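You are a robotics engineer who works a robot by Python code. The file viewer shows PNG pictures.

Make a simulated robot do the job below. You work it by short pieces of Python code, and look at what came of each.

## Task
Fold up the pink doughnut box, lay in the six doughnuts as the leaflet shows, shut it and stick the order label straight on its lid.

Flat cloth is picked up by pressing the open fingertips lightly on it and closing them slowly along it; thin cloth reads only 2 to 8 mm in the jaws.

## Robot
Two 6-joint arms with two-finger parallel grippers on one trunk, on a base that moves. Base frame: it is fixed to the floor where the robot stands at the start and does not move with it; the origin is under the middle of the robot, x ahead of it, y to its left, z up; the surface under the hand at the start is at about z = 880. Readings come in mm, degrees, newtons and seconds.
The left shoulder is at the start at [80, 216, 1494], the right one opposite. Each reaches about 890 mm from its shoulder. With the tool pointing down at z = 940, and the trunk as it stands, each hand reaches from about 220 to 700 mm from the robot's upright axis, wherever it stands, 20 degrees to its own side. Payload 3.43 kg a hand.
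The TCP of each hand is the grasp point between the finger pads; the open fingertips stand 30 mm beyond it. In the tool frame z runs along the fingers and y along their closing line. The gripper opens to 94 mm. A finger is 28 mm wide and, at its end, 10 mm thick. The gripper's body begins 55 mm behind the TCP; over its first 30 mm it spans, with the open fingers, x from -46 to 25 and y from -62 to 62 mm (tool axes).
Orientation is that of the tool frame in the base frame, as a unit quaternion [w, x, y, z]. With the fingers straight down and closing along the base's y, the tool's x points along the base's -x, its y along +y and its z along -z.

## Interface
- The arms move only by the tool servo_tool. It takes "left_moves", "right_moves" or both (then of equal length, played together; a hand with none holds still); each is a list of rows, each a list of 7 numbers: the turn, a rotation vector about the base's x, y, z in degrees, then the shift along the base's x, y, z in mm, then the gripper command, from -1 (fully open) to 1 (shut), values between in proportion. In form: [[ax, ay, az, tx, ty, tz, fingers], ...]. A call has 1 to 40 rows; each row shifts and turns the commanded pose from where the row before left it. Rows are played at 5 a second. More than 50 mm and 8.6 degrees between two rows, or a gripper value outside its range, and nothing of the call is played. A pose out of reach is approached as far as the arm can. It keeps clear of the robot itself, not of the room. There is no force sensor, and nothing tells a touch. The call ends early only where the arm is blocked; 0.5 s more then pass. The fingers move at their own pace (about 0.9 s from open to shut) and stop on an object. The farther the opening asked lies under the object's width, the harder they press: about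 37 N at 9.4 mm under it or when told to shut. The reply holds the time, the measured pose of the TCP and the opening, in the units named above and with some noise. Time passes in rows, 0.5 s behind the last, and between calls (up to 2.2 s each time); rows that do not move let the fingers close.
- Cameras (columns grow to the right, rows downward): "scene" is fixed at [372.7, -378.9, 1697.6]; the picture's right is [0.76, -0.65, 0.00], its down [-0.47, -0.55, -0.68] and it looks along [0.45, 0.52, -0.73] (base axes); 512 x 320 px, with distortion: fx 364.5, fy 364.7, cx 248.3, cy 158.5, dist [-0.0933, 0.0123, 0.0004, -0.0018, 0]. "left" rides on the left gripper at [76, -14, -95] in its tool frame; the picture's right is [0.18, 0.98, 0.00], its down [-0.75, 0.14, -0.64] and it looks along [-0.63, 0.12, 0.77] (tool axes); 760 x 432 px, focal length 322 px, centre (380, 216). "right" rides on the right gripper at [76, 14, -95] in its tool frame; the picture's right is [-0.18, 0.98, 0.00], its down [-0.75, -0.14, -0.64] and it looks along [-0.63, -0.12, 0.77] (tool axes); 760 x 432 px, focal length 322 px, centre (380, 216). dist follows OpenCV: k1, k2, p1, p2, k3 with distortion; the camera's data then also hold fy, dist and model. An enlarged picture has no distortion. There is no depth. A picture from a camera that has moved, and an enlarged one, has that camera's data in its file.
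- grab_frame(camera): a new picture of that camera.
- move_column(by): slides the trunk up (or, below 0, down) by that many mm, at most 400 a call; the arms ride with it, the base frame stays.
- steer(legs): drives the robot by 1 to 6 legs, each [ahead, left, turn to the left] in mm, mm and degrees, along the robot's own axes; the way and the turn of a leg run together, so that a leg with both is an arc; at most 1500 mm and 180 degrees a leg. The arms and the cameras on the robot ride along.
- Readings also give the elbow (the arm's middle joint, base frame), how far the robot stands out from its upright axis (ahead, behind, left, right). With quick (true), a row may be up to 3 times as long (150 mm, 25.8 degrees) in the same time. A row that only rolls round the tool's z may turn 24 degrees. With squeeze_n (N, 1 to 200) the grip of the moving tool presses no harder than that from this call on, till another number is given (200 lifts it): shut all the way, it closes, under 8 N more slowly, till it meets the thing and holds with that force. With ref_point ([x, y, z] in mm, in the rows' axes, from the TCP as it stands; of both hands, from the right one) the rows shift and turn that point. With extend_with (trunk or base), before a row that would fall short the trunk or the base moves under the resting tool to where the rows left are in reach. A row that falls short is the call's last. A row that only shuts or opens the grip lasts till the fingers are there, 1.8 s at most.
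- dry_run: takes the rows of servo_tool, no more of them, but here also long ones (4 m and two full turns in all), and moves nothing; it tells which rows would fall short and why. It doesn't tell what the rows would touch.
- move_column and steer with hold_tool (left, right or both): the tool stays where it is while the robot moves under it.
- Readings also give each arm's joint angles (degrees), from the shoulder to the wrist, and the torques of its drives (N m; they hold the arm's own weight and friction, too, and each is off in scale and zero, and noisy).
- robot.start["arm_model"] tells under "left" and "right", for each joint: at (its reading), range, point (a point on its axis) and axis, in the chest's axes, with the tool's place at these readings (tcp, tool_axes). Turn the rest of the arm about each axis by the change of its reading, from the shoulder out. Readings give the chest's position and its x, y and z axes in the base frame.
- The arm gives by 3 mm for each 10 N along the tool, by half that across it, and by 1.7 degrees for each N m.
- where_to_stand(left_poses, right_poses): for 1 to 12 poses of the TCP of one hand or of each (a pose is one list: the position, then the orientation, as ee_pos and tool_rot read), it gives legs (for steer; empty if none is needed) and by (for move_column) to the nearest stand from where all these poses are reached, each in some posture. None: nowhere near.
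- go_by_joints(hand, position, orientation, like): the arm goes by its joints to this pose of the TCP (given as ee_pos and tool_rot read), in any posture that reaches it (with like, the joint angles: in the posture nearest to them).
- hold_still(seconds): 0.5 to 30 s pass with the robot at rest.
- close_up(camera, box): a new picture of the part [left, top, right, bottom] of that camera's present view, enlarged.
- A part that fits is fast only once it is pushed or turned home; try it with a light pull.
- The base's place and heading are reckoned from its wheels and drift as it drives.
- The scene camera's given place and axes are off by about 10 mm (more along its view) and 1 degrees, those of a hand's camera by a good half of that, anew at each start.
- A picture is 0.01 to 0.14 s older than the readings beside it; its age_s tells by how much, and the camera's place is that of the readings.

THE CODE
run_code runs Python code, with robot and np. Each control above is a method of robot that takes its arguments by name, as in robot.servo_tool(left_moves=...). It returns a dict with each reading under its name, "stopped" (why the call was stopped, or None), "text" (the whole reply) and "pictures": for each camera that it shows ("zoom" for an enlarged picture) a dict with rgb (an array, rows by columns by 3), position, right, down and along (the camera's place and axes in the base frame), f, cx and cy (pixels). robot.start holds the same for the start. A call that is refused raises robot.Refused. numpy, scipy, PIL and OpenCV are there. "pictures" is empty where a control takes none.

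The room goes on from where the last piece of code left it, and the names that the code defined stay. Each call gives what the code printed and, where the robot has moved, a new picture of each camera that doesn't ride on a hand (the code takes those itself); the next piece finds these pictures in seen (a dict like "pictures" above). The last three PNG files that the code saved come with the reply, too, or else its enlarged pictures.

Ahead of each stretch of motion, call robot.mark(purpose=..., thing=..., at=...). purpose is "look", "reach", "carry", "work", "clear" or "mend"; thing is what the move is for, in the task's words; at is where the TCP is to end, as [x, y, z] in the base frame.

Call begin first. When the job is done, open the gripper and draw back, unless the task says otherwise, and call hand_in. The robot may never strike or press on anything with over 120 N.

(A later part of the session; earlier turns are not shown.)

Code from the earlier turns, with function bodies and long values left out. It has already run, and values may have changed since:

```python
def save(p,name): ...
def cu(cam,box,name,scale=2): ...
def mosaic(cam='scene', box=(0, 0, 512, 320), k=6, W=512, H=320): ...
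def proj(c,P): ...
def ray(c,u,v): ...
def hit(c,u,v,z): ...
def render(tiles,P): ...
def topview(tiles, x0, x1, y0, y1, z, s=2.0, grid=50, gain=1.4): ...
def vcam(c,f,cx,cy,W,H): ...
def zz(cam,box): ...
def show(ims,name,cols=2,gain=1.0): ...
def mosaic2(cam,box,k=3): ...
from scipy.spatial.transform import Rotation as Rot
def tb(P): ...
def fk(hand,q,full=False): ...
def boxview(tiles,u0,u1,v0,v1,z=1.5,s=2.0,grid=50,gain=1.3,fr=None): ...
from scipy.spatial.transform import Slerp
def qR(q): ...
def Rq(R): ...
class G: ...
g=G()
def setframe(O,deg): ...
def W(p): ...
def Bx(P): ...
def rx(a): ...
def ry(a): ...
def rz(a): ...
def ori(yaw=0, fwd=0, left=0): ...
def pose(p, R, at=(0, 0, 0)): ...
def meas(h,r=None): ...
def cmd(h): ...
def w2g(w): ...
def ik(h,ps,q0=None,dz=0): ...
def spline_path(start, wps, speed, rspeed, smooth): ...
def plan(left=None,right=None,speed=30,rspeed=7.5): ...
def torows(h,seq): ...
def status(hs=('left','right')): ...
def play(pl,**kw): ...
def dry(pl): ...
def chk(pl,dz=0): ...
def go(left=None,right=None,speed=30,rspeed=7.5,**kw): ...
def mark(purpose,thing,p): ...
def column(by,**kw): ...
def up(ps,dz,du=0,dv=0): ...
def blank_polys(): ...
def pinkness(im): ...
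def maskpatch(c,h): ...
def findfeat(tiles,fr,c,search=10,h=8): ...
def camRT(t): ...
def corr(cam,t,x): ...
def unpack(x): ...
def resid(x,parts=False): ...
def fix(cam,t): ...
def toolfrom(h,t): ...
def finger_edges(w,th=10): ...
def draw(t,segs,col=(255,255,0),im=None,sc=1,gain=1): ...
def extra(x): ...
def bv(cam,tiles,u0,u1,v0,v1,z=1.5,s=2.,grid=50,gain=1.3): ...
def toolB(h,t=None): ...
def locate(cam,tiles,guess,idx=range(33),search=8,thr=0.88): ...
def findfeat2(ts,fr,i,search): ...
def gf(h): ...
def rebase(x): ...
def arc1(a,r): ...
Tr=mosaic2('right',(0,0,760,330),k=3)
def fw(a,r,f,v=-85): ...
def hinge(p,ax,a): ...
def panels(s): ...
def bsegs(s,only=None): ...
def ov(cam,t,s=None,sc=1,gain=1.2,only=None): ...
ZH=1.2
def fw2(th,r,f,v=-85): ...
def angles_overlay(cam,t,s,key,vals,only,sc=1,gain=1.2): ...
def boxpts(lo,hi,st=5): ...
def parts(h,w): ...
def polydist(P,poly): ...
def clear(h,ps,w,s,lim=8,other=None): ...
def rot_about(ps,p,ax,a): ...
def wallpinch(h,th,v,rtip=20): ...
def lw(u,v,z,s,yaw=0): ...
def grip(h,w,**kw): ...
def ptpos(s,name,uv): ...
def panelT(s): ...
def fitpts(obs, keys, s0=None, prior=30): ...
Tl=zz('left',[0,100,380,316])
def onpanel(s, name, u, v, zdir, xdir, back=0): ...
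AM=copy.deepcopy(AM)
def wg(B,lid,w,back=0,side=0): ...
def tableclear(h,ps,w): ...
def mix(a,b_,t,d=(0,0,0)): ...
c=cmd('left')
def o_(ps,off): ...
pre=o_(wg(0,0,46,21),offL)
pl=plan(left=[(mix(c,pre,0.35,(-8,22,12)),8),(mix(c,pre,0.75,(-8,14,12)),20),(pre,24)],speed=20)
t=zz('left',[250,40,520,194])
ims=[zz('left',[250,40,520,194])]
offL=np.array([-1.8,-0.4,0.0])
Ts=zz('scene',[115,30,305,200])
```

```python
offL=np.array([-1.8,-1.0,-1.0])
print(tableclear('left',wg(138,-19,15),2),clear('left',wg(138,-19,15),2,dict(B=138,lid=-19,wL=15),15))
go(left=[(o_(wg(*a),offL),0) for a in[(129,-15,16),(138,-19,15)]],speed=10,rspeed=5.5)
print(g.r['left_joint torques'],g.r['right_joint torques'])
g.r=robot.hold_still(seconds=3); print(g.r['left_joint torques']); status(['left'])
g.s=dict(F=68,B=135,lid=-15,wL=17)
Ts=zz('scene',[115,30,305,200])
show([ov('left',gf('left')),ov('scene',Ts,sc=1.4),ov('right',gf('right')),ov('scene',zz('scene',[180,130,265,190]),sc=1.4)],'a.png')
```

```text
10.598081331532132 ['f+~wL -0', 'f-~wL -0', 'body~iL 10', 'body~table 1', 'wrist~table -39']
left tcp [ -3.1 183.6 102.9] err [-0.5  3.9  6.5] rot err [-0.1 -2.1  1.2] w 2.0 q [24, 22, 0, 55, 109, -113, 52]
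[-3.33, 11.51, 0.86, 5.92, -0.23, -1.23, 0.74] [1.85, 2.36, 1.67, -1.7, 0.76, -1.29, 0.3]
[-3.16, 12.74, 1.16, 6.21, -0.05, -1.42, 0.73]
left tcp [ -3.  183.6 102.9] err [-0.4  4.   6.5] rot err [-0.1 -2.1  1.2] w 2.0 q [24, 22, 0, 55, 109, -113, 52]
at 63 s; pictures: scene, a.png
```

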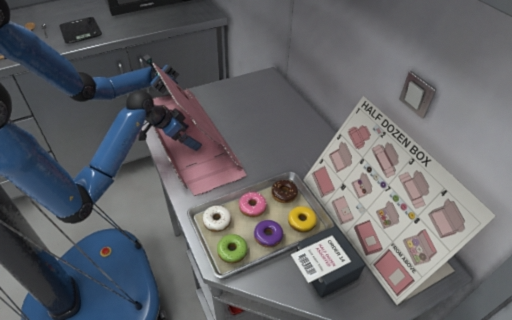

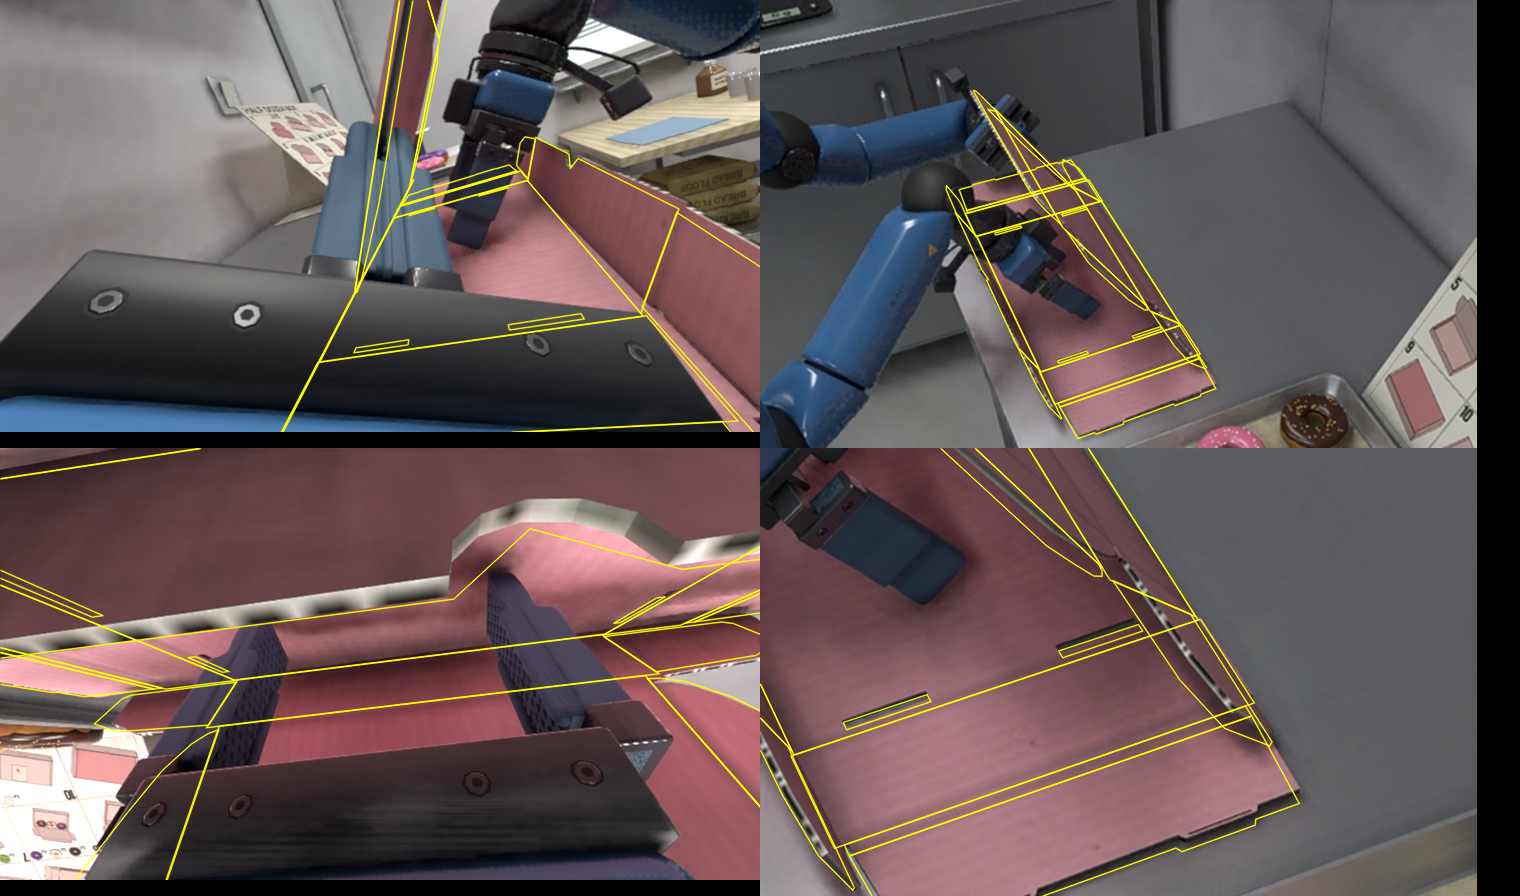

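```python
offL=np.array([-1.5,-0.4,0.0])
end=wg(68,0,36,28)
mark('clear','back wall of the box',end[0])
go(left=[(o_(wg(*a),offL),0) for a in[(122,-10,16),(105,-4,20),(90,0,25),(78,0,30),(68,0,36)]],speed=20,rspeed=7)
print(g.r['left_joint torques'])
go(left=[(cmd('left'),24),(o_(end,offL),30,12)])
g.s=dict(F=68,B=64,lid=0,wL=40)
Ts=zz('scene',[115,30,305,200])
show([ov('left',gf('left')),ov('scene',Ts,sc=1.4),ov('right',gf('right')),ov('scene',zz('scene',[180,130,265,190]),sc=1.4)],'a.png')
```

```text
left tcp [104.5 172.6 135.9] err [-0.9  1.4  0.8] rot err [-0.1 -0.3 -0.1] w 1.7 q [20, 15, 0, 83, 92, -71, 114]
[-2.65, 19.95, 0.96, 10.52, 2.55, 0.53, -0.19]
left tcp [ 87.7 193.8 133.9] err [0.  1.  0.7] rot err [ 0.2 -0.2 -0. ] w 29.9 q [23, 13, 0, 85, 92, -74, 115]
at 67 s; pictures: scene, a.png
```

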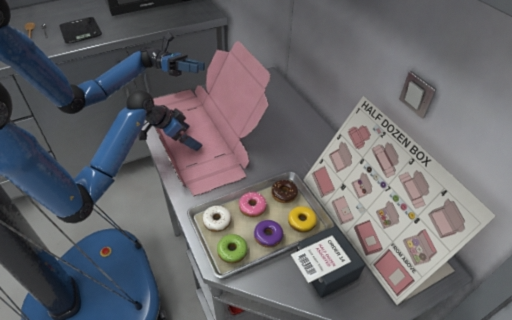

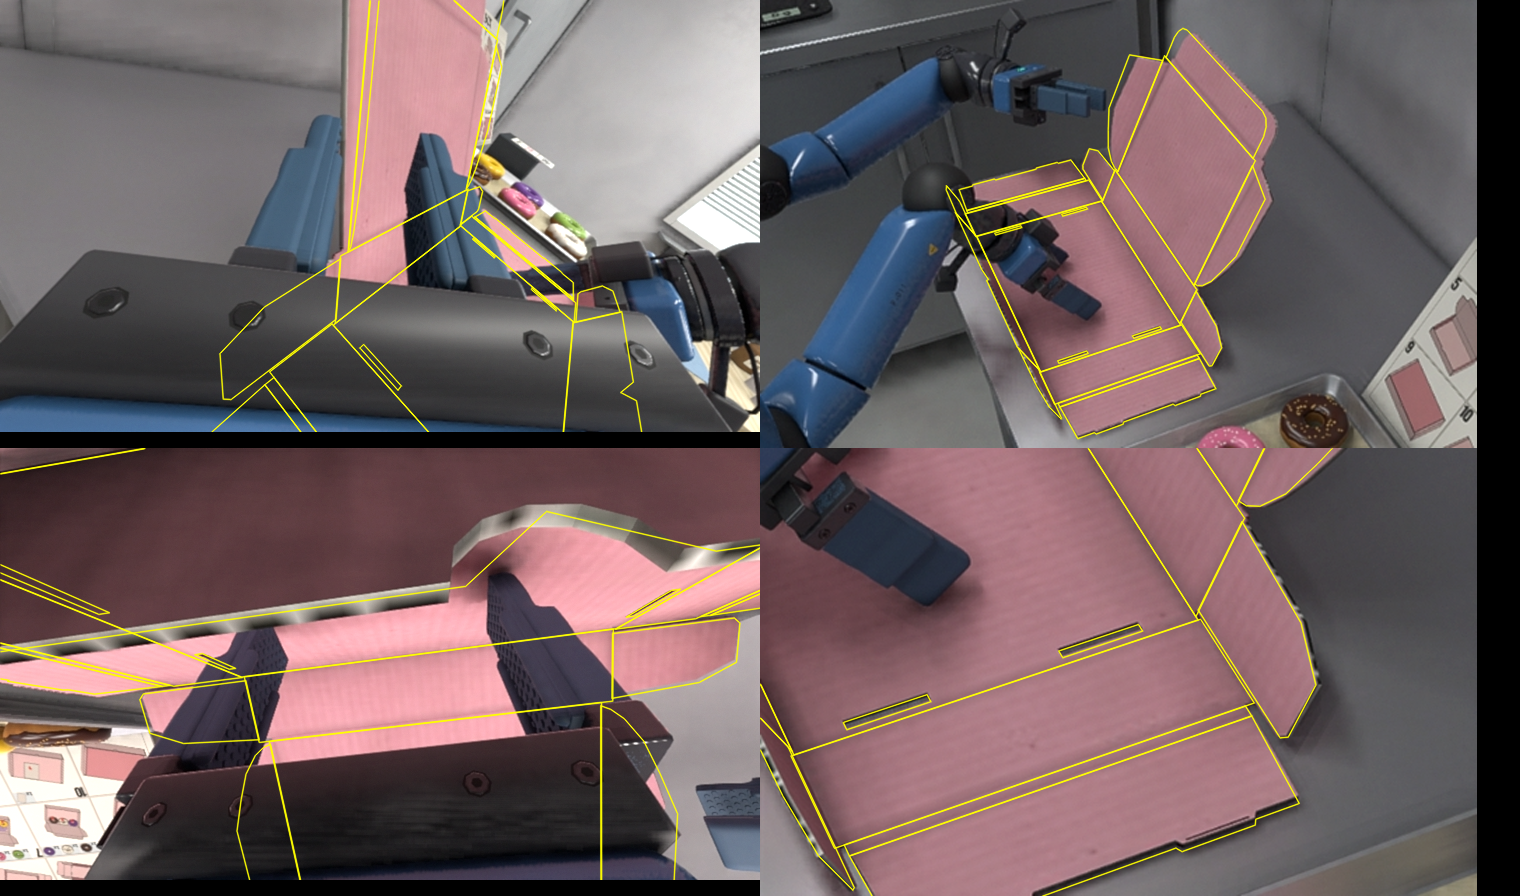

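```python
g.s=dict(F=69,B=63,lid=-2,wL=38)
def fingerpts(w=0,which=('f+','f-')):
    p=parts('left',w); return np.vstack([p[k] for k in which])
FP0=fingerpts(0)
def touch(s,name,u,v,R,side=-1,pts=FP0,at=(0,0,30),gap=0.0):
    # tool point 'at' over flat point (u,v) of a panel, shifted along its normal (side -1: outer face) till the fingers just touch
    T=panelT(s)[name]; poly=panels(s)[name]; p0=(T@[u,v,ZH,1])[:3]; n=side*T[:3,2]; Q=(pts-np.array(at))@R.T
    d=60.
    for _ in range(60):
        m=polydist(p0+d*n+Q,poly).min()-gap
        if m<0.15: break
        d-=max(m*0.9,0.1)
    return pose(p0+d*n,R,at)
def earpath(s,name,es,Rs,rho=60,rt=20):
    su=1 if name[1]=='B' else -1; sv=1 if name[2]=='L' else -1
    return [touch({**s,name:e},name,su*(89.3+rt),sv*(133+rho),R) for e,R in zip(es,Rs)]
es=[-10,15,40,65,90,112,134,156]
RB=[ori(0,f,-24) for f in(-2,0,3,6,9,12,14,15)]; RF=[ori(0,f,-24) for f in(21,21,21,20,19,18,17,16)]
EB=earpath(g.s,'eBL',es,RB); EF=earpath({**g.s,'eBL':76},'eFL',es,RF)
q=None
for nm,E,s0 in(('eBL',EB,g.s),('eFL',EF,{**g.s,'eBL':76})):
    for e,ps in zip(es,E):
        q,er=ik('left',ps,q if q is not None else [10,30,0,80,20,-100,20]); print(nm,e,(ps[0]+30*ps[1][:,2]).round(),q.round(),round(er,1),[c for c in clear('left',ps,0,{**s0,nm:e},12,other=('right',meas('right'),94)) if not(c[0]=='f' and nm in c)])
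```

```text
eBL -10 [135. 187.   0.] [   9.   44.    0.   52.   24. -102.   -7.] 0.0 ['f+~table -4', 'f-~table -0', 'hands 184']
eBL 15 [110. 199.  13.] [  11.   37.    0.   66.   25. -107.   -5.] 0.0 ['f+~iL 12', 'f+~table 9', 'hands 180']
eBL 40 [ 81. 195.  28.] [  12.   30.    0.   81.   26. -111.   -2.] 0.0 ['hands 163']
eBL 65 [ 57. 175.  40.] [  10.   25.    0.   92.   27. -113.    2.] 0.0 ['hands 135']
eBL 90 [ 45. 144.  46.] [   7.   21.    0.  100.   27. -112.    6.] 0.0 ['hands 102']
eBL 112 [ 45. 122.  46.] [   4.   19.    0.  103.   26. -108.    9.] 0.0 ['hands 82']
eBL 134 [ 52. 101.  43.] [   1.   18.    0.  103.   25. -105.   10.] 0.0 ['hands 68']
eBL 156 [67. 83. 35.] [  -1.   19.    0.   99.   24. -101.   11.] 0.0 ['hands 54']
eFL -10 [-123.  189.   10.] [  23.  -12.    0.  130.   30. -104.   -8.] 0.0 ['f+~table 1', 'f-~table 5', 'hands 144']
eFL 15 [-99. 196.  19.] [  22.   -7.    0.  128.   31. -106.   -6.] 0.0 ['f+~table 10', 'hands 147']
eFL 40 [-73. 190.  29.] [  19.   -3.    0.  125.   30. -106.   -3.] 0.0 ['hands 137']
eFL 65 [-51. 171.  37.] [  14.    0.    0.  123.   29. -107.    2.] 0.0 ['hands 117']
eFL 90 [-40. 145.  41.] [  10.    2.    0.  123.   27. -107.    6.] 0.0 ['hands 91']
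eFL 112 [-39. 125.  42.] [   6.    3.    0.  122.   26. -107.    9.] 0.0 ['hands 71']
eFL 134 [-45. 104.  40.] [   3.    2.    0.  123.   25. -106.   11.] 0.0 ['hands 51']
eFL 156 [-59.  85.  34.] [  -1.   -0.    0.  124.   24. -106.   14.] 0.0 ['hands 34']
at 67 s; pictures: none, as the robot has not moved
```

```python
pre=pose([140,225,62],ori(0,0,-27),(0,0,30)); c=cmd('left')
cr=cmd('right'); HRd=up(cr,0,0,27)
pl=plan(left=[(mix(c,pre,0.4,(-5,35,10)),10),(mix(c,pre,0.75,(-3,22,5)),0),(pre,0)],right=[(HRd,94,6),(up(HRd,0,0,-3),94,3)],speed=25); chk(pl)
print([clear('left',a,w,{**g.s,'v':22*min(1,(i+1)/len(pl['left'])*1.3)},10) for i,(a,w) in enumerate(pl['left'])])
```

```text
left 19 rows; max ik err 0.0 min [  14   17    0   40   28 -112   -7] max [ 27  51   0  80  92 -80 108] max step 8.0
right 19 rows; max ik err 0.0 min [-39   5   0 106 -20 -84  30] max [-36   7   0 109 -18 -84  32] max step 0.0
[[], [], [], [], [], [], [], [], [], [], [], [], [], [], [], [], [], [], []]
at 67 s; pictures: none, as the robot has not moved
```

```python
pl=plan(left=[(mix(c,pre,0.4,(-5,35,10)),10),(mix(c,pre,0.75,(-3,22,5)),0),(pre,0)],right=[(up(cr,3,0,3),94,4),(up(HRd,3),94,6),(up(HRd,1,0,-3),94,3)],speed=25)
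mark('reach','ears of the box',pre[0])
play(pl); status()
SL=[0,1,6,7,16,17,22,23,18,24,2,8]
Tm=mosaic2('scene',(130,90,260,210),k=6); x=locate('scene',Tm,(0,19,0),idx=SL,search=10); x=locate('scene',Tm,x,idx=SL,search=4)
rebase(x); print((g.O-g.TO)@g.TB,g.deg)
show([ov('left',gf('left')),ov('scene',zz('scene',[115,30,305,200]),sc=1.4)],'a.png')
```

```text
left tcp [137.7 238.7  90.3] err [-2.3  0.1  1.5] rot err [-0.2 -0.2  0.1] w 0.0 q [14, 46, 0, 59, 28, -110, -7]
right tcp [-21.4  -0.8  36. ] err [-0.3 -0.1  9.3] rot err [-0.  -0.5 -0.3] w 93.9 q [-39, 7, 0, 108, -20, -86, 32]
scene 8 pose [ 0.2  20.29  0.21] med 0.08880919752559535
scene 8 pose [ 0.18 20.26  0.22] med 0.13406017448356522
[ 0.19 48.04  0.  ] -14.76995276175088
at 71 s; pictures: scene, a.png
```

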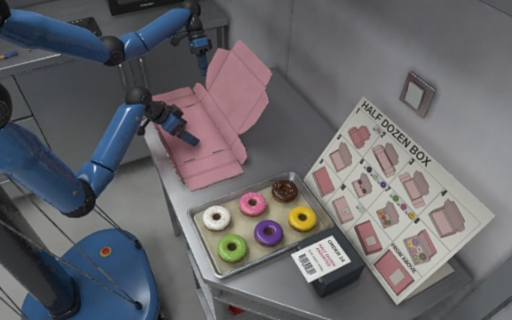

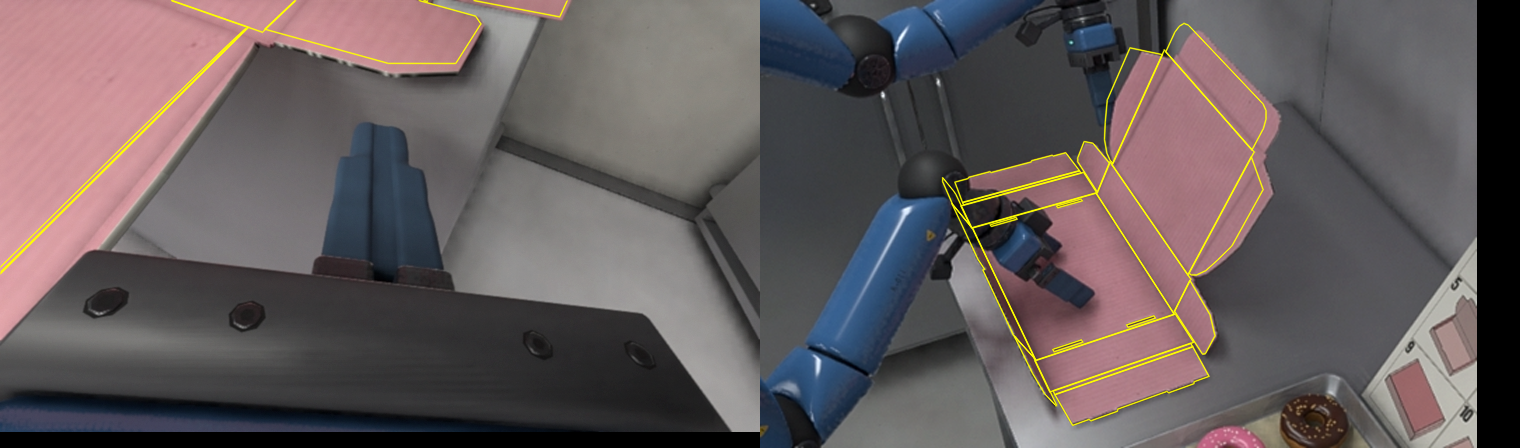

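```python
g.s=dict(F=68,B=59.5,lid=-1,wL=36)
def earpath(s,name,es,Rs,rho=60,rts=None):
    su=1 if name[1]=='B' else -1; sv=1 if name[2]=='L' else -1
    rts=rts or [np.interp(e,[-10,20,60],[36,27,20]) for e in es]
    return [touch({**s,name:e},name,su*(89.3+rt),sv*(133+rho),R) for e,R,rt in zip(es,Rs,rts)]
EB=earpath(g.s,'eBL',es,RB); print([(ps[0]+30*ps[1][:,2]).round().tolist() for ps in EB])
print(clear('left',EB[0],0,g.s,10))
mark('work','back left ear of the box',EB[-1][0])
pl=plan(left=[(up(EB[0],14,3,6),0,20),(EB[0],0,12)]+[(p,0) for p in EB[1:]],speed=16); chk(pl); play(pl); status(['left'])
s1={**g.s,'eBL':156}
show([ov('left',gf('left'),s1),ov('right',gf('right'),s1),ov('scene',zz('scene',[150,75,235,128]),s1,sc=1.4)],'a.png')
```

```text
[[138.0, 188.0, 14.0], [114.0, 198.0, 20.0], [85.0, 196.0, 31.0], [59.0, 175.0, 42.0], [48.0, 144.0, 49.0], [48.0, 121.0, 49.0], [55.0, 100.0, 45.0], [69.0, 83.0, 36.0]]
['f+~eBL 10', 'f+~table 10', 'f-~eBL 8']
left 16 rows; max ik err 0.0 min [   2   19    0   52   24 -114   -8] max [  14   46    0  102   27 -102    9] max step 7.0
left tcp [59.8 93.3 64.7] err [-1.8 -1.4  2. ] rot err [-0.1 -0.1 -0. ] w 0.0 q [2, 19, 0, 99, 24, -102, 10]
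at 75 s; pictures: scene, a.png
```

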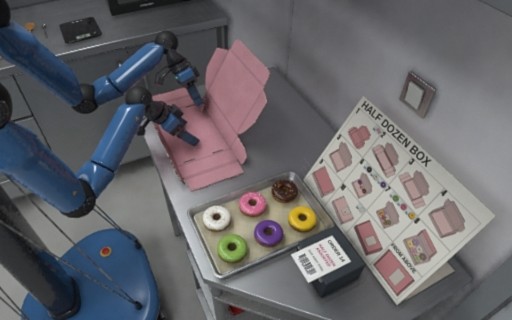

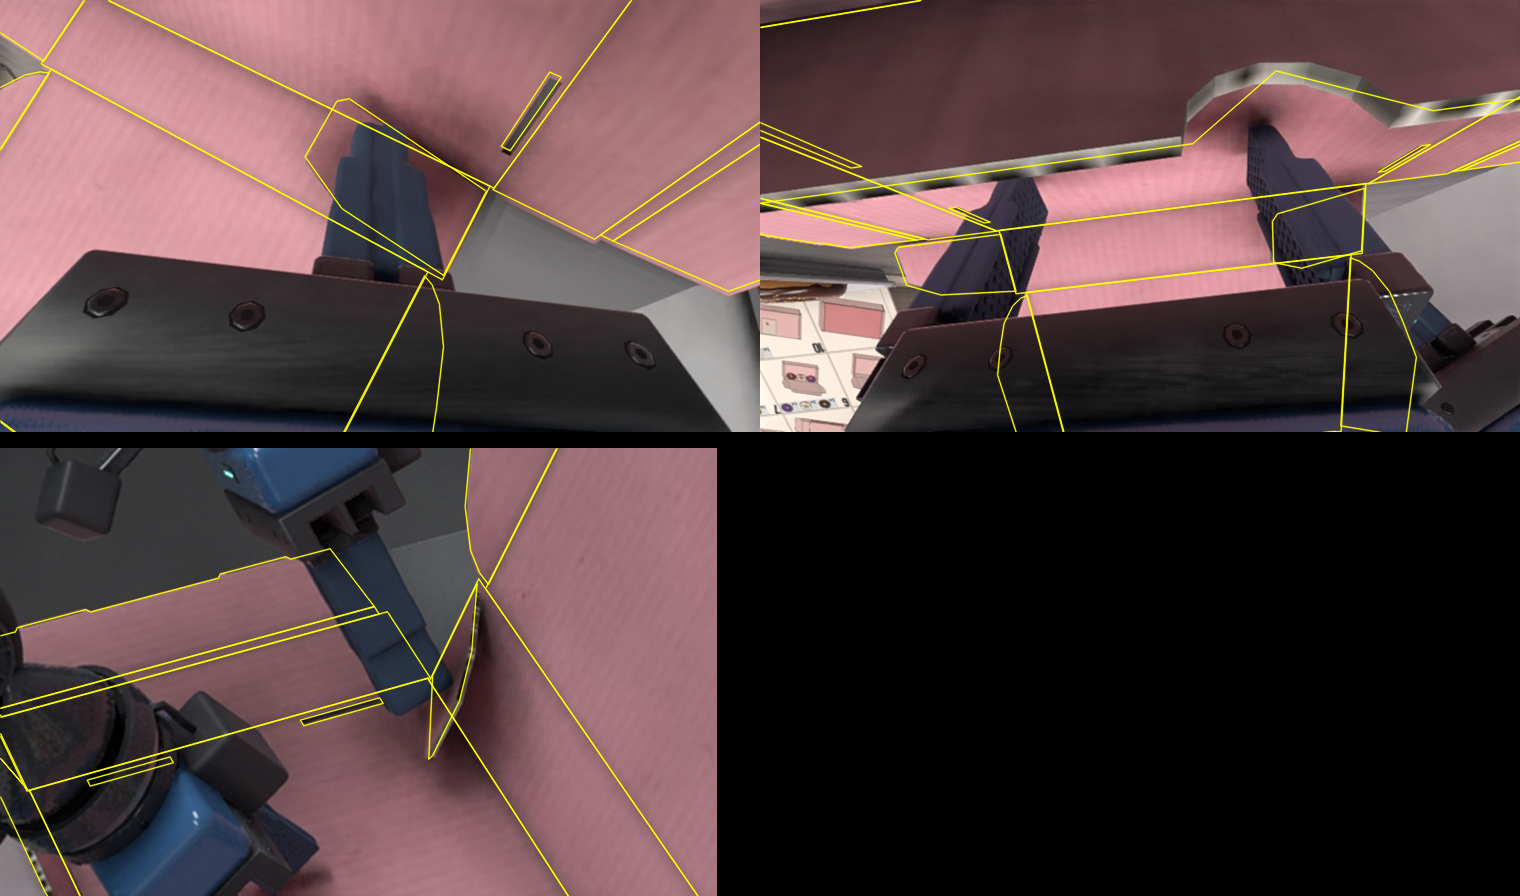

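```python
EBr=earpath(g.s,'eBL',[134,112,90,70,52],[RB[6],RB[5],RB[4],RB[4],RB[4]],rho=66,rts=[24,26,28,32,34])
g.s['eBL']=76
EF=earpath(g.s,'eFL',es,RF)
over=pose([-60,208,62],ori(0,18,-24),(0,0,30)); over2=pose([-128,195,58],ori(0,22,-24),(0,0,30))
pl=plan(left=[(p,0,20) for p in EBr]+[(over,0),(over2,0),(up(EF[0],3,-3),0,16)],speed=32); chk(pl)
print([clear('left',a,w,g.s,8) for a,w in pl['left']][6:])
mark('reach','front left ear of the box',EF[0][0])
play(pl); status(['left'])
Ts=zz('scene',[150,75,235,128])
show([ov('left',gf('left')),angles_overlay('scene',Ts,g.s,'eBL',[60,70,80,90],['eBL'],sc=1.4),ov('right',gf('right'))],'a.png')
```

```text
left 15 rows; max ik err 5.6 min [   3  -11    0   93   25 -115   -9] max [  28   26    0  136   34 -106    9] max step 8.0
[[], [], [], [], [], [], [], [], []]
left tcp [-12.2 210.3  84.7] err [128.4   9.6  31.2] rot err [-0.2  5.7 -2.3] w 0.0 q [19, 13, 0, 112, 30, -115, -1]
at 77 s; pictures: scene, a.png
```

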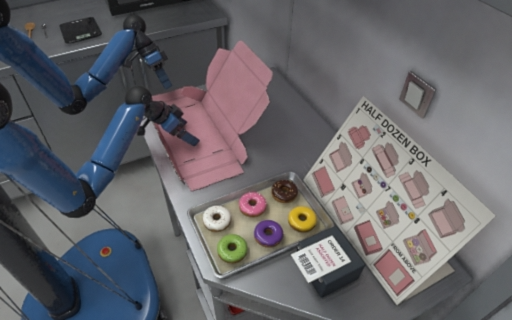

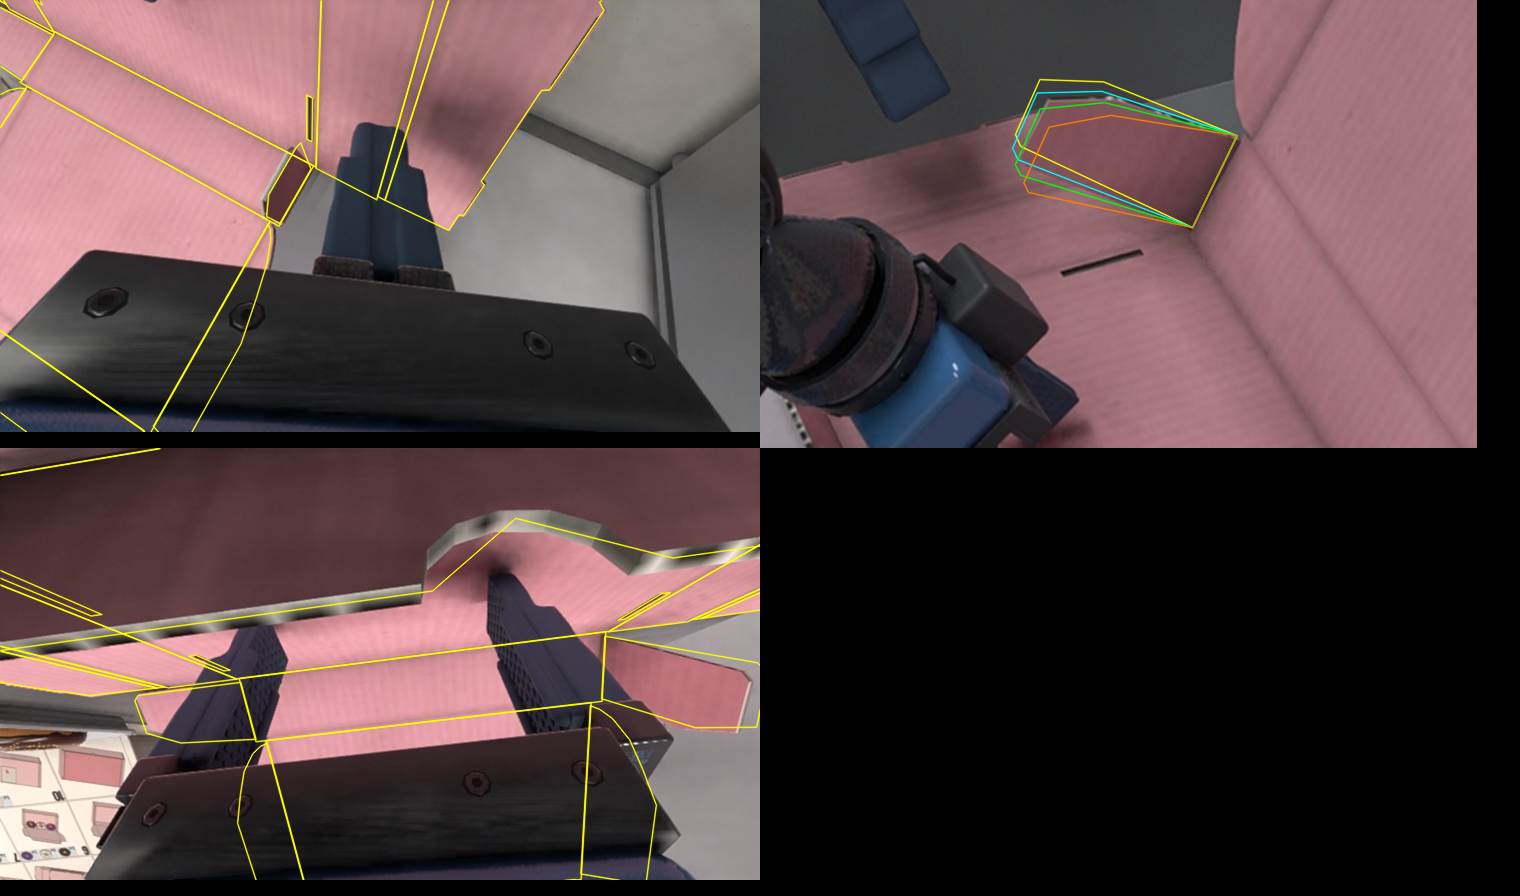

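```python
print(g.r['text']); print([k for k in g.r.keys()])
```

```text
t: 77.3
left_ee_pos: [853.4, 646.1, 964.6]
left_tool_rot: [0.098, 0.096, 0.965, -0.222]
left_gripper_width: 0.0
left_joint angles: [19.0, 13.3, 0.0, 112.1, 30.4, -115.0, -0.7]
left_joint torques: [-1.64, 15.07, 0.92, 7.35, 0.59, 0.44, -0.19]
left_elbow: [544.1, 712.9, 991.5]
left hand out of reach, approached as far as the arm can: row 10 (row 10: joint 5 at its end (1 is at the shoulder); short by 32.0 mm and 2.0 degrees)
right_ee_pos: [785.3, 424.8, 916.0]
right_tool_rot: [0.303, 0.092, 0.948, -0.03]
right_gripper_width: 93.9
right_joint angles: [-39.0, 7.2, 0.0, 108.0, -20.0, -85.6, 32.1]
right_joint torques: [1.22, 4.33, 1.6, 0.4, 1.31, -0.53, 0.12]
right_elbow: [392.4, 325.0, 980.1]
left joints allow a turn about the tool's z of: [170.0, -170.0]
trunk travel left (down, up): [-666.0, 174.0]
robot x, y, heading: [296.8, 514.3, -14.0]
stands out: [538.0, 350.0, 399.0, 364.0]
chest position: [293.4, 514.5, 1334.2]
chest axes: [[0.9697, -0.2441, 0.0012], [0.2441, 0.9697, 0.0004], [-0.0012, -0.0001, 1.0]]
['stopped', 'text', 't', 'left_ee_pos', 'left_tool_rot', 'left_gripper_width', 'left_joint angles', 'left_joint torques', 'left_elbow', 'left hand out of reach, approached as far as the arm can', 'right_ee_pos', 'right_tool_rot', 'right_gripper_width', 'right_joint angles', 'right_joint torques', 'right_elbow', "left joints allow a turn about the tool's z of", 'trunk travel left (down, up)', 'robot x, y, heading', 'stands out', 'chest position', 'chest axes', 'pictures']
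at 77 s; pictures: none, as the robot has not moved
```

```python
def feasible(pl,verbose=True):
    ok=True
    for h,s in pl.items():
        q=None; Q=[];E=[]
        for ps,w in s: q,e=ik(h,ps,q); Q.append(q);E.append(e)
        Q=np.array(Q); rg=np.array(AM[h]['range']); idx=[0,1,3,4,5,6]
        mg=np.minimum(Q-rg[:,0],rg[:,1]-Q)[:,idx].min()
        if max(E)>0.5 or mg<0.7: ok=False
        if verbose or not ok: print(h,len(s),'rows; ik err %.1f margin %.0f'%(max(E),mg),'min',Q.min(0).round().astype(int),'max',Q.max(0).round().astype(int))
    return ok
def resync(h): g.cmd[h]=(np.array(g.r[h+'_ee_pos'],float),qR(g.r[h+'_tool_rot']))
def play(pl,check=True,**kw):
    if check and not feasible(pl,False): raise RuntimeError('not in reach; nothing moved')
    n=len(next(iter(pl.values())))
    for i in range(0,n,40):
        part={h:s[i:i+40] for h,s in pl.items()}
        r=robot.servo_tool(**{h+'_moves':torows(h,s) for h,s in part.items()},**kw); g.r=r
        for h,s in part.items(): g.cmd[h]=(W(s[-1][0][0]),g.B@s[-1][0][1]); g.w[h]=s[-1][1]
        odd=[k for k in r if 'out of reach' in k or 'short' in k or 'blocked' in k]
        if r['stopped'] or odd:
            print('STOPPED',r['stopped']); print(r['text']); status()
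            for h in part: resync(h)
            raise RuntimeError('stopped')
    return r
resync('left'); g.s.update(B=58.5,eBL=80)
go(left=[(pose([-60,208,60],ori(0,24,-24),(0,0,30)),0),(pose([-128,195,56],ori(0,25,-24),(0,0,30)),0)],speed=32)
print(toolB('left')[0]-cmd('left')[0])
show([ov('left',gf('left')),angles_overlay('right',gf('right'),g.s,'F',[62,66,70],['F'])],'a.png')
```

```text
left tcp [-144.2  203.9   80.3] err [-3.6 -2.2 -0.6] rot err [ 0.2 -0.1 -0.1] w 0.0 q [29, -11, 0, 137, 34, -110, -8]
[-4.03 -2.04 -0.66]
at 79 s; pictures: scene, a.png
```

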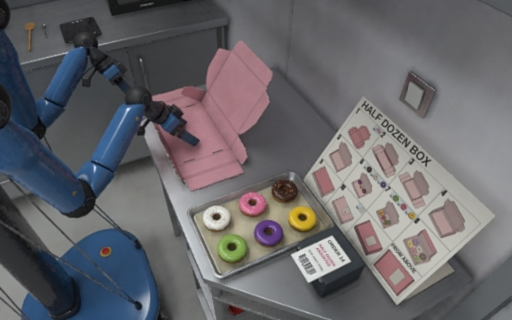

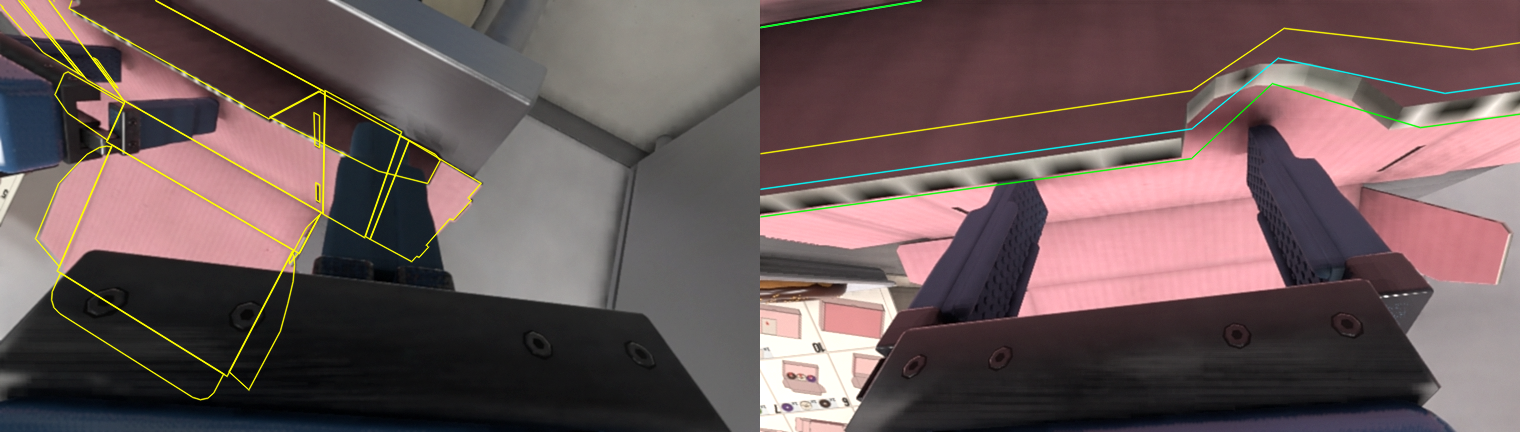

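```python
def sync(h):
    t=gf(h); P,R=toolfrom(h,t); P=(P+np.array(g.r[h+'_ee_pos']))/2
    R2=qR(g.r[h+'_tool_rot']); Rm=Rot.from_matrix([R,R2,g.cmd[h][1]]).mean().as_matrix()
    g.cmd[h]=(0.75*P+0.25*g.cmd[h][0],Rm)
sync('left')
RF=[ori(0,f,-24) for f in(24,23,22,21,20,19,18,17)]
EF=earpath(g.s,'eFL',es,RF)
EFr=earpath(g.s,'eFL',[134,112,90,72,58],[RF[6],RF[5],RF[4],RF[3],RF[2]],rho=64,rts=[22,22,24,24,24])
mark('work','front left ear of the box',EF[-1][0])
pl=plan(left=[(EF[0],0)]+[(p,0) for p in EF[1:]]+[(EF[-1],0)],speed=16); pl['left'].append(pl['left'][-1]); play(pl); status(['left'])
s1={**g.s,'eFL':156}; ims=[ov('left',gf('left'),s1)]
mark('clear','front left ear of the box',EFr[-1][0])
go(left=[(p,0) for p in EFr],speed=22)
g.s['eFL']=78
show(ims+[ov('left',gf('left'))],'a.png')
```

```text
left tcp [-67.2  97.1  58.6] err [ 1.5  0.4 -2.3] rot err [ 0.3 -0.   0.2] w 0.0 q [3, -1, 0, 125, 25, -105, 11]
left tcp [-64.2 192.1  66.8] err [2.5 0.9 0.6] rot err [-0.2 -0.   0.2] w 0.0 q [20, 0, 0, 124, 31, -107, -2]
at 83 s; pictures: scene, a.png
```

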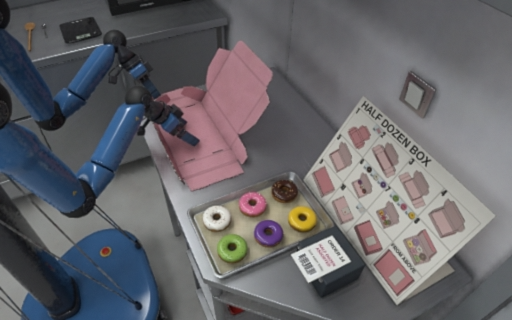

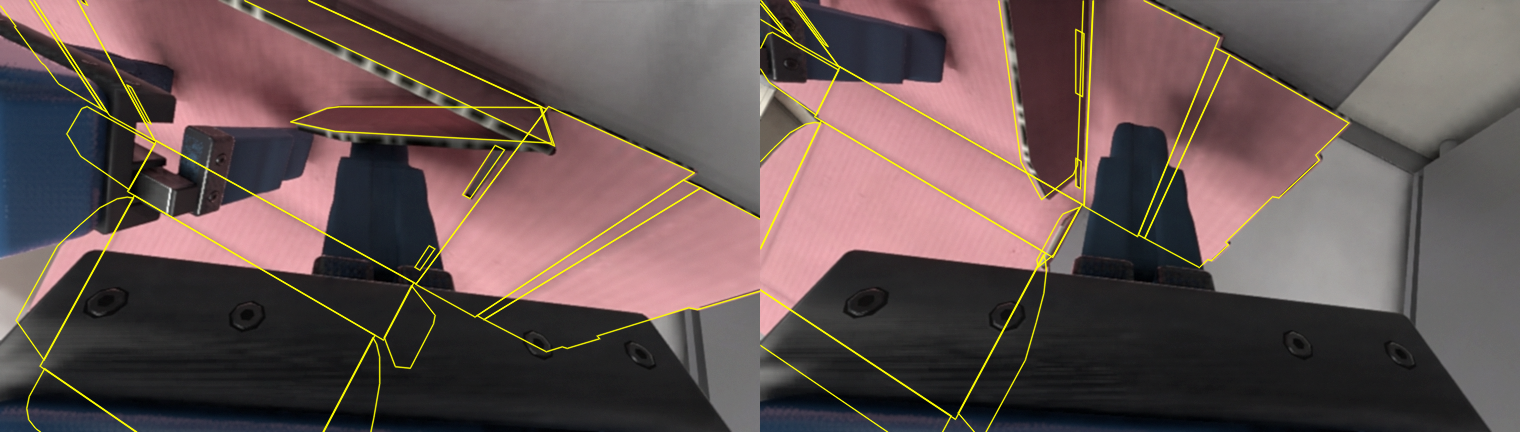

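```python
mark('clear','pink doughnut box',meas('right')[0]+[0,0,80])
column(90); sync('left'); sync('right'); status()
Tm=mosaic2('scene',(130,90,260,210),k=6); x=locate('scene',Tm,(0,0,0),idx=SL,search=6)
show([ov('scene',zz('scene',[115,30,305,200]),sc=1.4)],'a.png')
HL=pose([-12,48,-5.5],ori(0,30),(14,0,30))
RBr=[ori(0,f,24) for f in(-2,0,3,6,9,12,14,15)]; RFr=[ori(0,f,24) for f in(24,23,22,21,20,19,18,17)]
EB=earpath(g.s,'eBR',es,RBr)
wl=[(pose([-25,90,100],ori(0,27,-8),(0,0,30)),70),(up(HL,50),94),(up(HL,14),94,14),(HL,94,6)]
wr=[(pose([20,-130,95],ori(0,22,14),(0,0,30)),40),(pose([110,-205,75],ori(0,4,24),(0,0,30)),0),(up(EB[0],30,5,-10),0,20)]
pl=plan(left=wl,right=wr,speed=28); feasible(pl)
for (a,w),(b_,w2) in zip(pl['left'],pl['right']): print(clear('left',a,w,g.s,8,other=('right',b_,w2)),clear('right',b_,w2,g.s,8))
```

```text
column 86.5 None
left tcp [-62.9 192.7 155. ] err [-0.1  0.5  0.4] rot err [ 0.1 -0.   0. ] w 0.0 q [20, 0, 0, 124, 31, -107, -2]
right tcp [-22.4 -20.8 116.5] err [-0.2  0.8  0.2] rot err [ 0. -0. -0.] w 94.0 q [-39, 7, 0, 107, -20, -86, 32]
scene 9 pose [ 0.12  0.09 -0.02] med 0.07849956970231631
left 12 rows; ik err 0.0 margin 12 min [ -19   -3    0  104  -10 -103    0] max [ 13  -1   0 125  24 -73  19]
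right 12 rows; ik err 0.0 margin 15 min [ -33    6    0   47  -14 -100   -2] max [  3  42   0 112  24 -87  29]
['hands 131'] []
['hands 133'] []
['hands 131'] []
['hands 129'] []
['hands 133'] []
['hands 131'] []
['hands 140'] []
['hands 169'] []
['hands 196'] []
['f+~base 3', 'f+~table 6', 'f-~base 3', 'f-~table 6', 'hands 209'] []
['f+~base -1', 'f+~table 0', 'f-~base -1', 'f-~table 0', 'hands 212'] []
['f+~base -1', 'f+~table -6', 'f-~base -1', 'f-~table -6', 'hands 216'] []
at 85 s; pictures: scene, a.png
```

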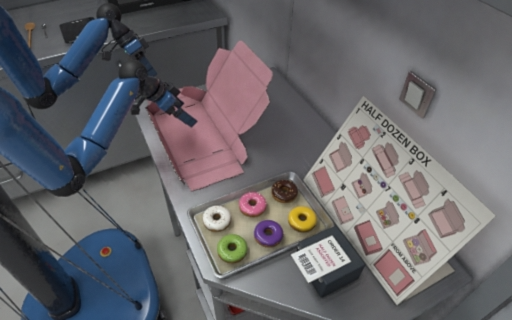

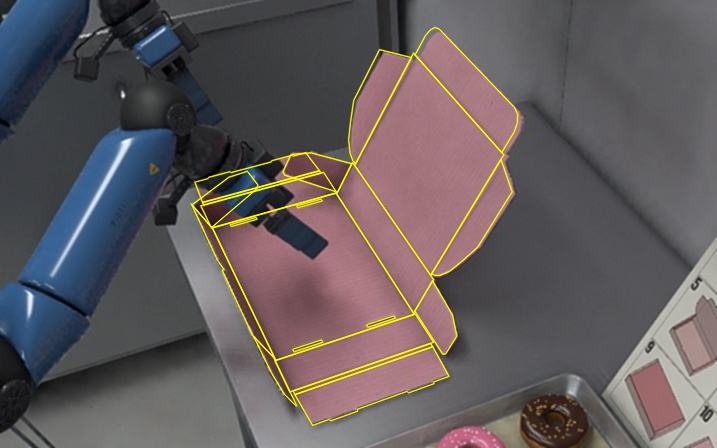

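```python
mark('reach','back right ear of the box',EB[0][0])
play(pl); status()
Tm=mosaic2('scene',(150,120,260,210),k=6); x=locate('scene',Tm,(0,0,0),idx=SL,search=6)
ims=[ov('right',gf('right'))]
assert np.abs(x).max()<3
mark('work','back right ear of the box',EB[-1][0])
pl=plan(right=[(EB[0],0,14)]+[(p,0) for p in EB[1:]],speed=16); pl['right'].append(pl['right'][-1]); play(pl); status(['right'])
ims.append(ov('left',gf('left'),{**g.s,'eBR':156}))
EBr=earpath(g.s,'eBR',[134,112,90,70,56],[RBr[6],RBr[5],RBr[4],RBr[4],RBr[4]],rho=66,rts=[24,26,28,30,30])
g.s['eBR']=80
EF=earpath(g.s,'eFR',es,RFr)
over=pose([-60,-208,60],ori(0,20,24),(0,0,30)); over2=pose([-128,-195,56],ori(0,24,24),(0,0,30))
pl=plan(right=[(p,0,20) for p in EBr]+[(over,0),(over2,0),(up(EF[0],4,-3),0,16)],speed=32); feasible(pl)
print([clear('right',a,w,g.s,8) for a,w in pl['right']][6:])
mark('reach','front right ear of the box',EF[0][0])
play(pl); status(['right'])
show(ims+[ov('right',gf('right')),ov('scene',zz('scene',[130,110,280,205]),sc=1.4)],'a.png')
```

```text
left tcp [-15.1  48.1  35.5] err [-0.2  0.1  8. ] rot err [-0.  -0.9 -0.3] w 94.1 q [-19, -2, 0, 105, -10, -73, 19]
right tcp [ 143.5 -207.7   70.1] err [-0.7  2.2 -0.8] rot err [ 0.3 -0.1 -0.4] w 0.0 q [2, 42, 0, 47, 24, -92, -2]
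scene 6 pose [0.03 0.12 0.08] med 0.15004244242386733
right tcp [ 63.8 -93.5  62.3] err [ 1.5  1.1 -0.7] rot err [ 0.   0.2 -0.2] w 0.0 q [-12, 17, 0, 86, 19, -83, 17]
right 15 rows; ik err 0.0 margin 18 min [-11 -23   0  88  20 -97   4] max [  5  18   0 129  24 -78  17]
[[], [], [], [], [], [], [], [], []]
right tcp [-140.4 -200.8   56.4] err [ 1.3 -0.2  2.3] rot err [ 0.2 -0.4  0.2] w 0.0 q [2, -22, 0, 125, 23, -78, 4]
at 95 s; pictures: scene, a.png
```

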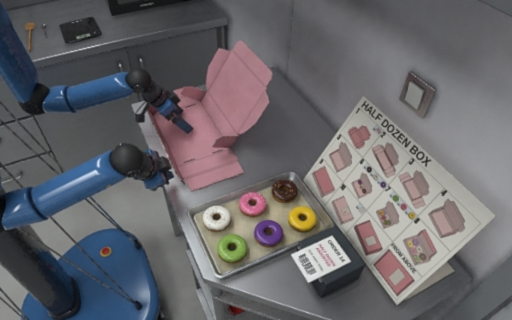

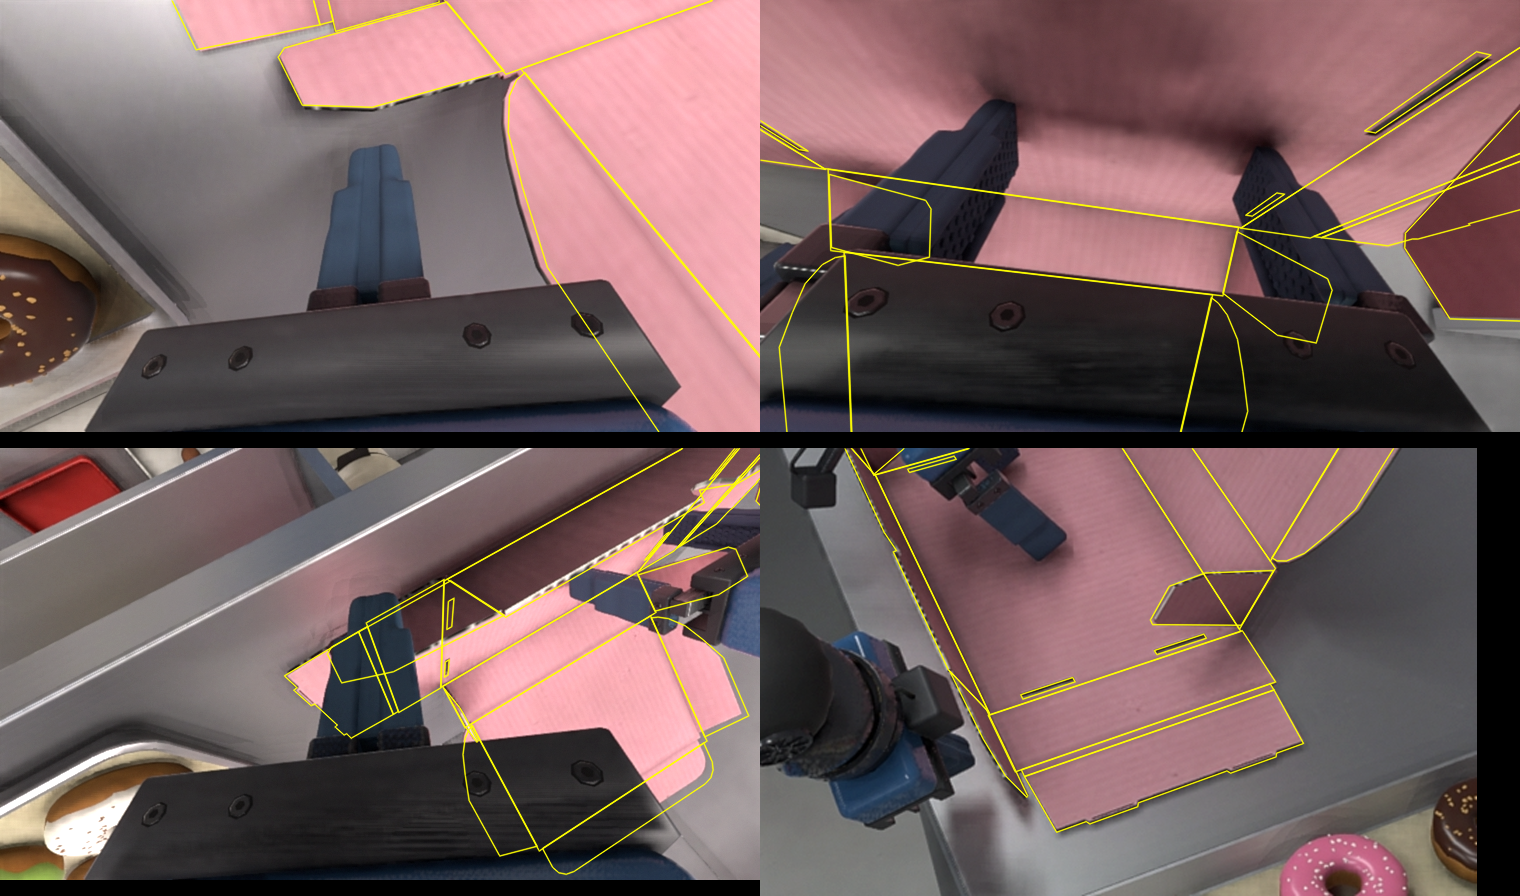

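```python
from scipy.optimize import brentq
mark('work','front right ear of the box',EF[-1][0])
pl=plan(right=[(EF[0],0)]+[(p,0) for p in EF[1:]],speed=16); pl['right'].append(pl['right'][-1]); play(pl); status(['right'])
EFr=earpath(g.s,'eFR',[134,112,90,72,62],[RFr[6],RFr[5],RFr[4],RFr[3],RFr[2]],rho=64,rts=[22,22,24,26,34])
g.s['eFR']=78
EP0=pose([6,-145,88],ori(90),(0,0,30))
pl=plan(right=[(p,0,22) for p in EFr]+[(pose([-45,-180,90],ori(25,15,16),(0,0,30)),30),(pose([-12,-155,98],ori(65,5,5),(0,0,30)),70),(EP0,94)],speed=25); feasible(pl)
cl_=[clear('right',a,w,g.s,6,other=('left',meas('left'),94)) for a,w in pl['right']]; print(cl_[5:])
mark('reach','right ears of the box',EP0[0])
play(pl); status(['right'])
Tr=gf('right'); Ts=zz('scene',[150,130,235,195]); Tl=gf('left')
show([ov('right',Tr),ov('scene',Ts,sc=1.4),ov('left',Tl)],'a.png')
```

```text
right tcp [-65.8 -94.3  63.8] err [2.8 2.4 2.9] rot err [ 0.1 -0.1 -0. ] w 0.0 q [-17, -4, 0, 112, 16, -84, 23]
right 19 rows; ik err 6.0 margin 0 min [ -16   -8    0   95    0 -115  -74] max [ -1  20   0 120  21 -85  21]
[['hands 146'], ['hands 143'], ['hands 141'], ['hands 139'], ['hands 132'], ['hands 125'], ['hands 119'], ['hands 114'], ['hands 111'], ['hands 108'], ['hands 107'], ['hands 103'], ['hands 99'], ['hands 96']]
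right 19 rows; ik err 6.0 margin 0 min [ -16   -8    0   95    0 -115  -74] max [ -1  20   0 120  21 -85  21]
Traceback (most recent call last):
  File "code60", line 11, in <module>
    play(pl); status(['right'])
    ~~~~^^^^
  File "code56", line 14, in play
    if check and not feasible(pl,False): raise RuntimeError('not in reach; nothing moved')
                                         ^^^^^^^^^^^^^^^^^^^^^^^^^^^^^^^^^^^^^^^^^^^^^^^^^
RuntimeError: not in reach; nothing moved
at 98 s; pictures: scene
```

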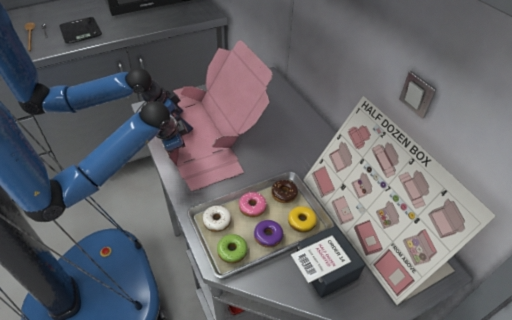

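```python
EP0=pose([6,-145,84],ori(90,4),(0,0,30))
pl=plan(right=[(p,0,22) for p in EFr]+[(pose([-45,-180,88],ori(25,17,16),(0,0,30)),30),(pose([-12,-155,92],ori(65,9,5),(0,0,30)),70),(EP0,94)],speed=25); feasible(pl)
cl_=[clear('right',a,w,g.s,6) for a,w in pl['right']]; print(cl_[5:])
play(pl); status(['right'])
Tr=gf('right'); Ts=zz('scene',[150,130,235,195]); Tl=gf('left')
show([ov('right',Tr),ov('scene',Ts,sc=1.4),ov('left',Tl)],'a.png')
```

```text
right 19 rows; ik err 0.0 margin 2 min [ -16   -8    0   99   -1 -113  -74] max [ -1  18   0 120  21 -85  21]
[[], [], [], [], [], [], [], [], [], [], [], [], [], []]
right tcp [   4.1 -143.   113.1] err [ 0.2  2.  -0.9] rot err [0.3 0.3 0.3] w 93.8 q [-16, 18, 0, 99, -1, -113, -74]
at 102 s; pictures: scene, a.png
```

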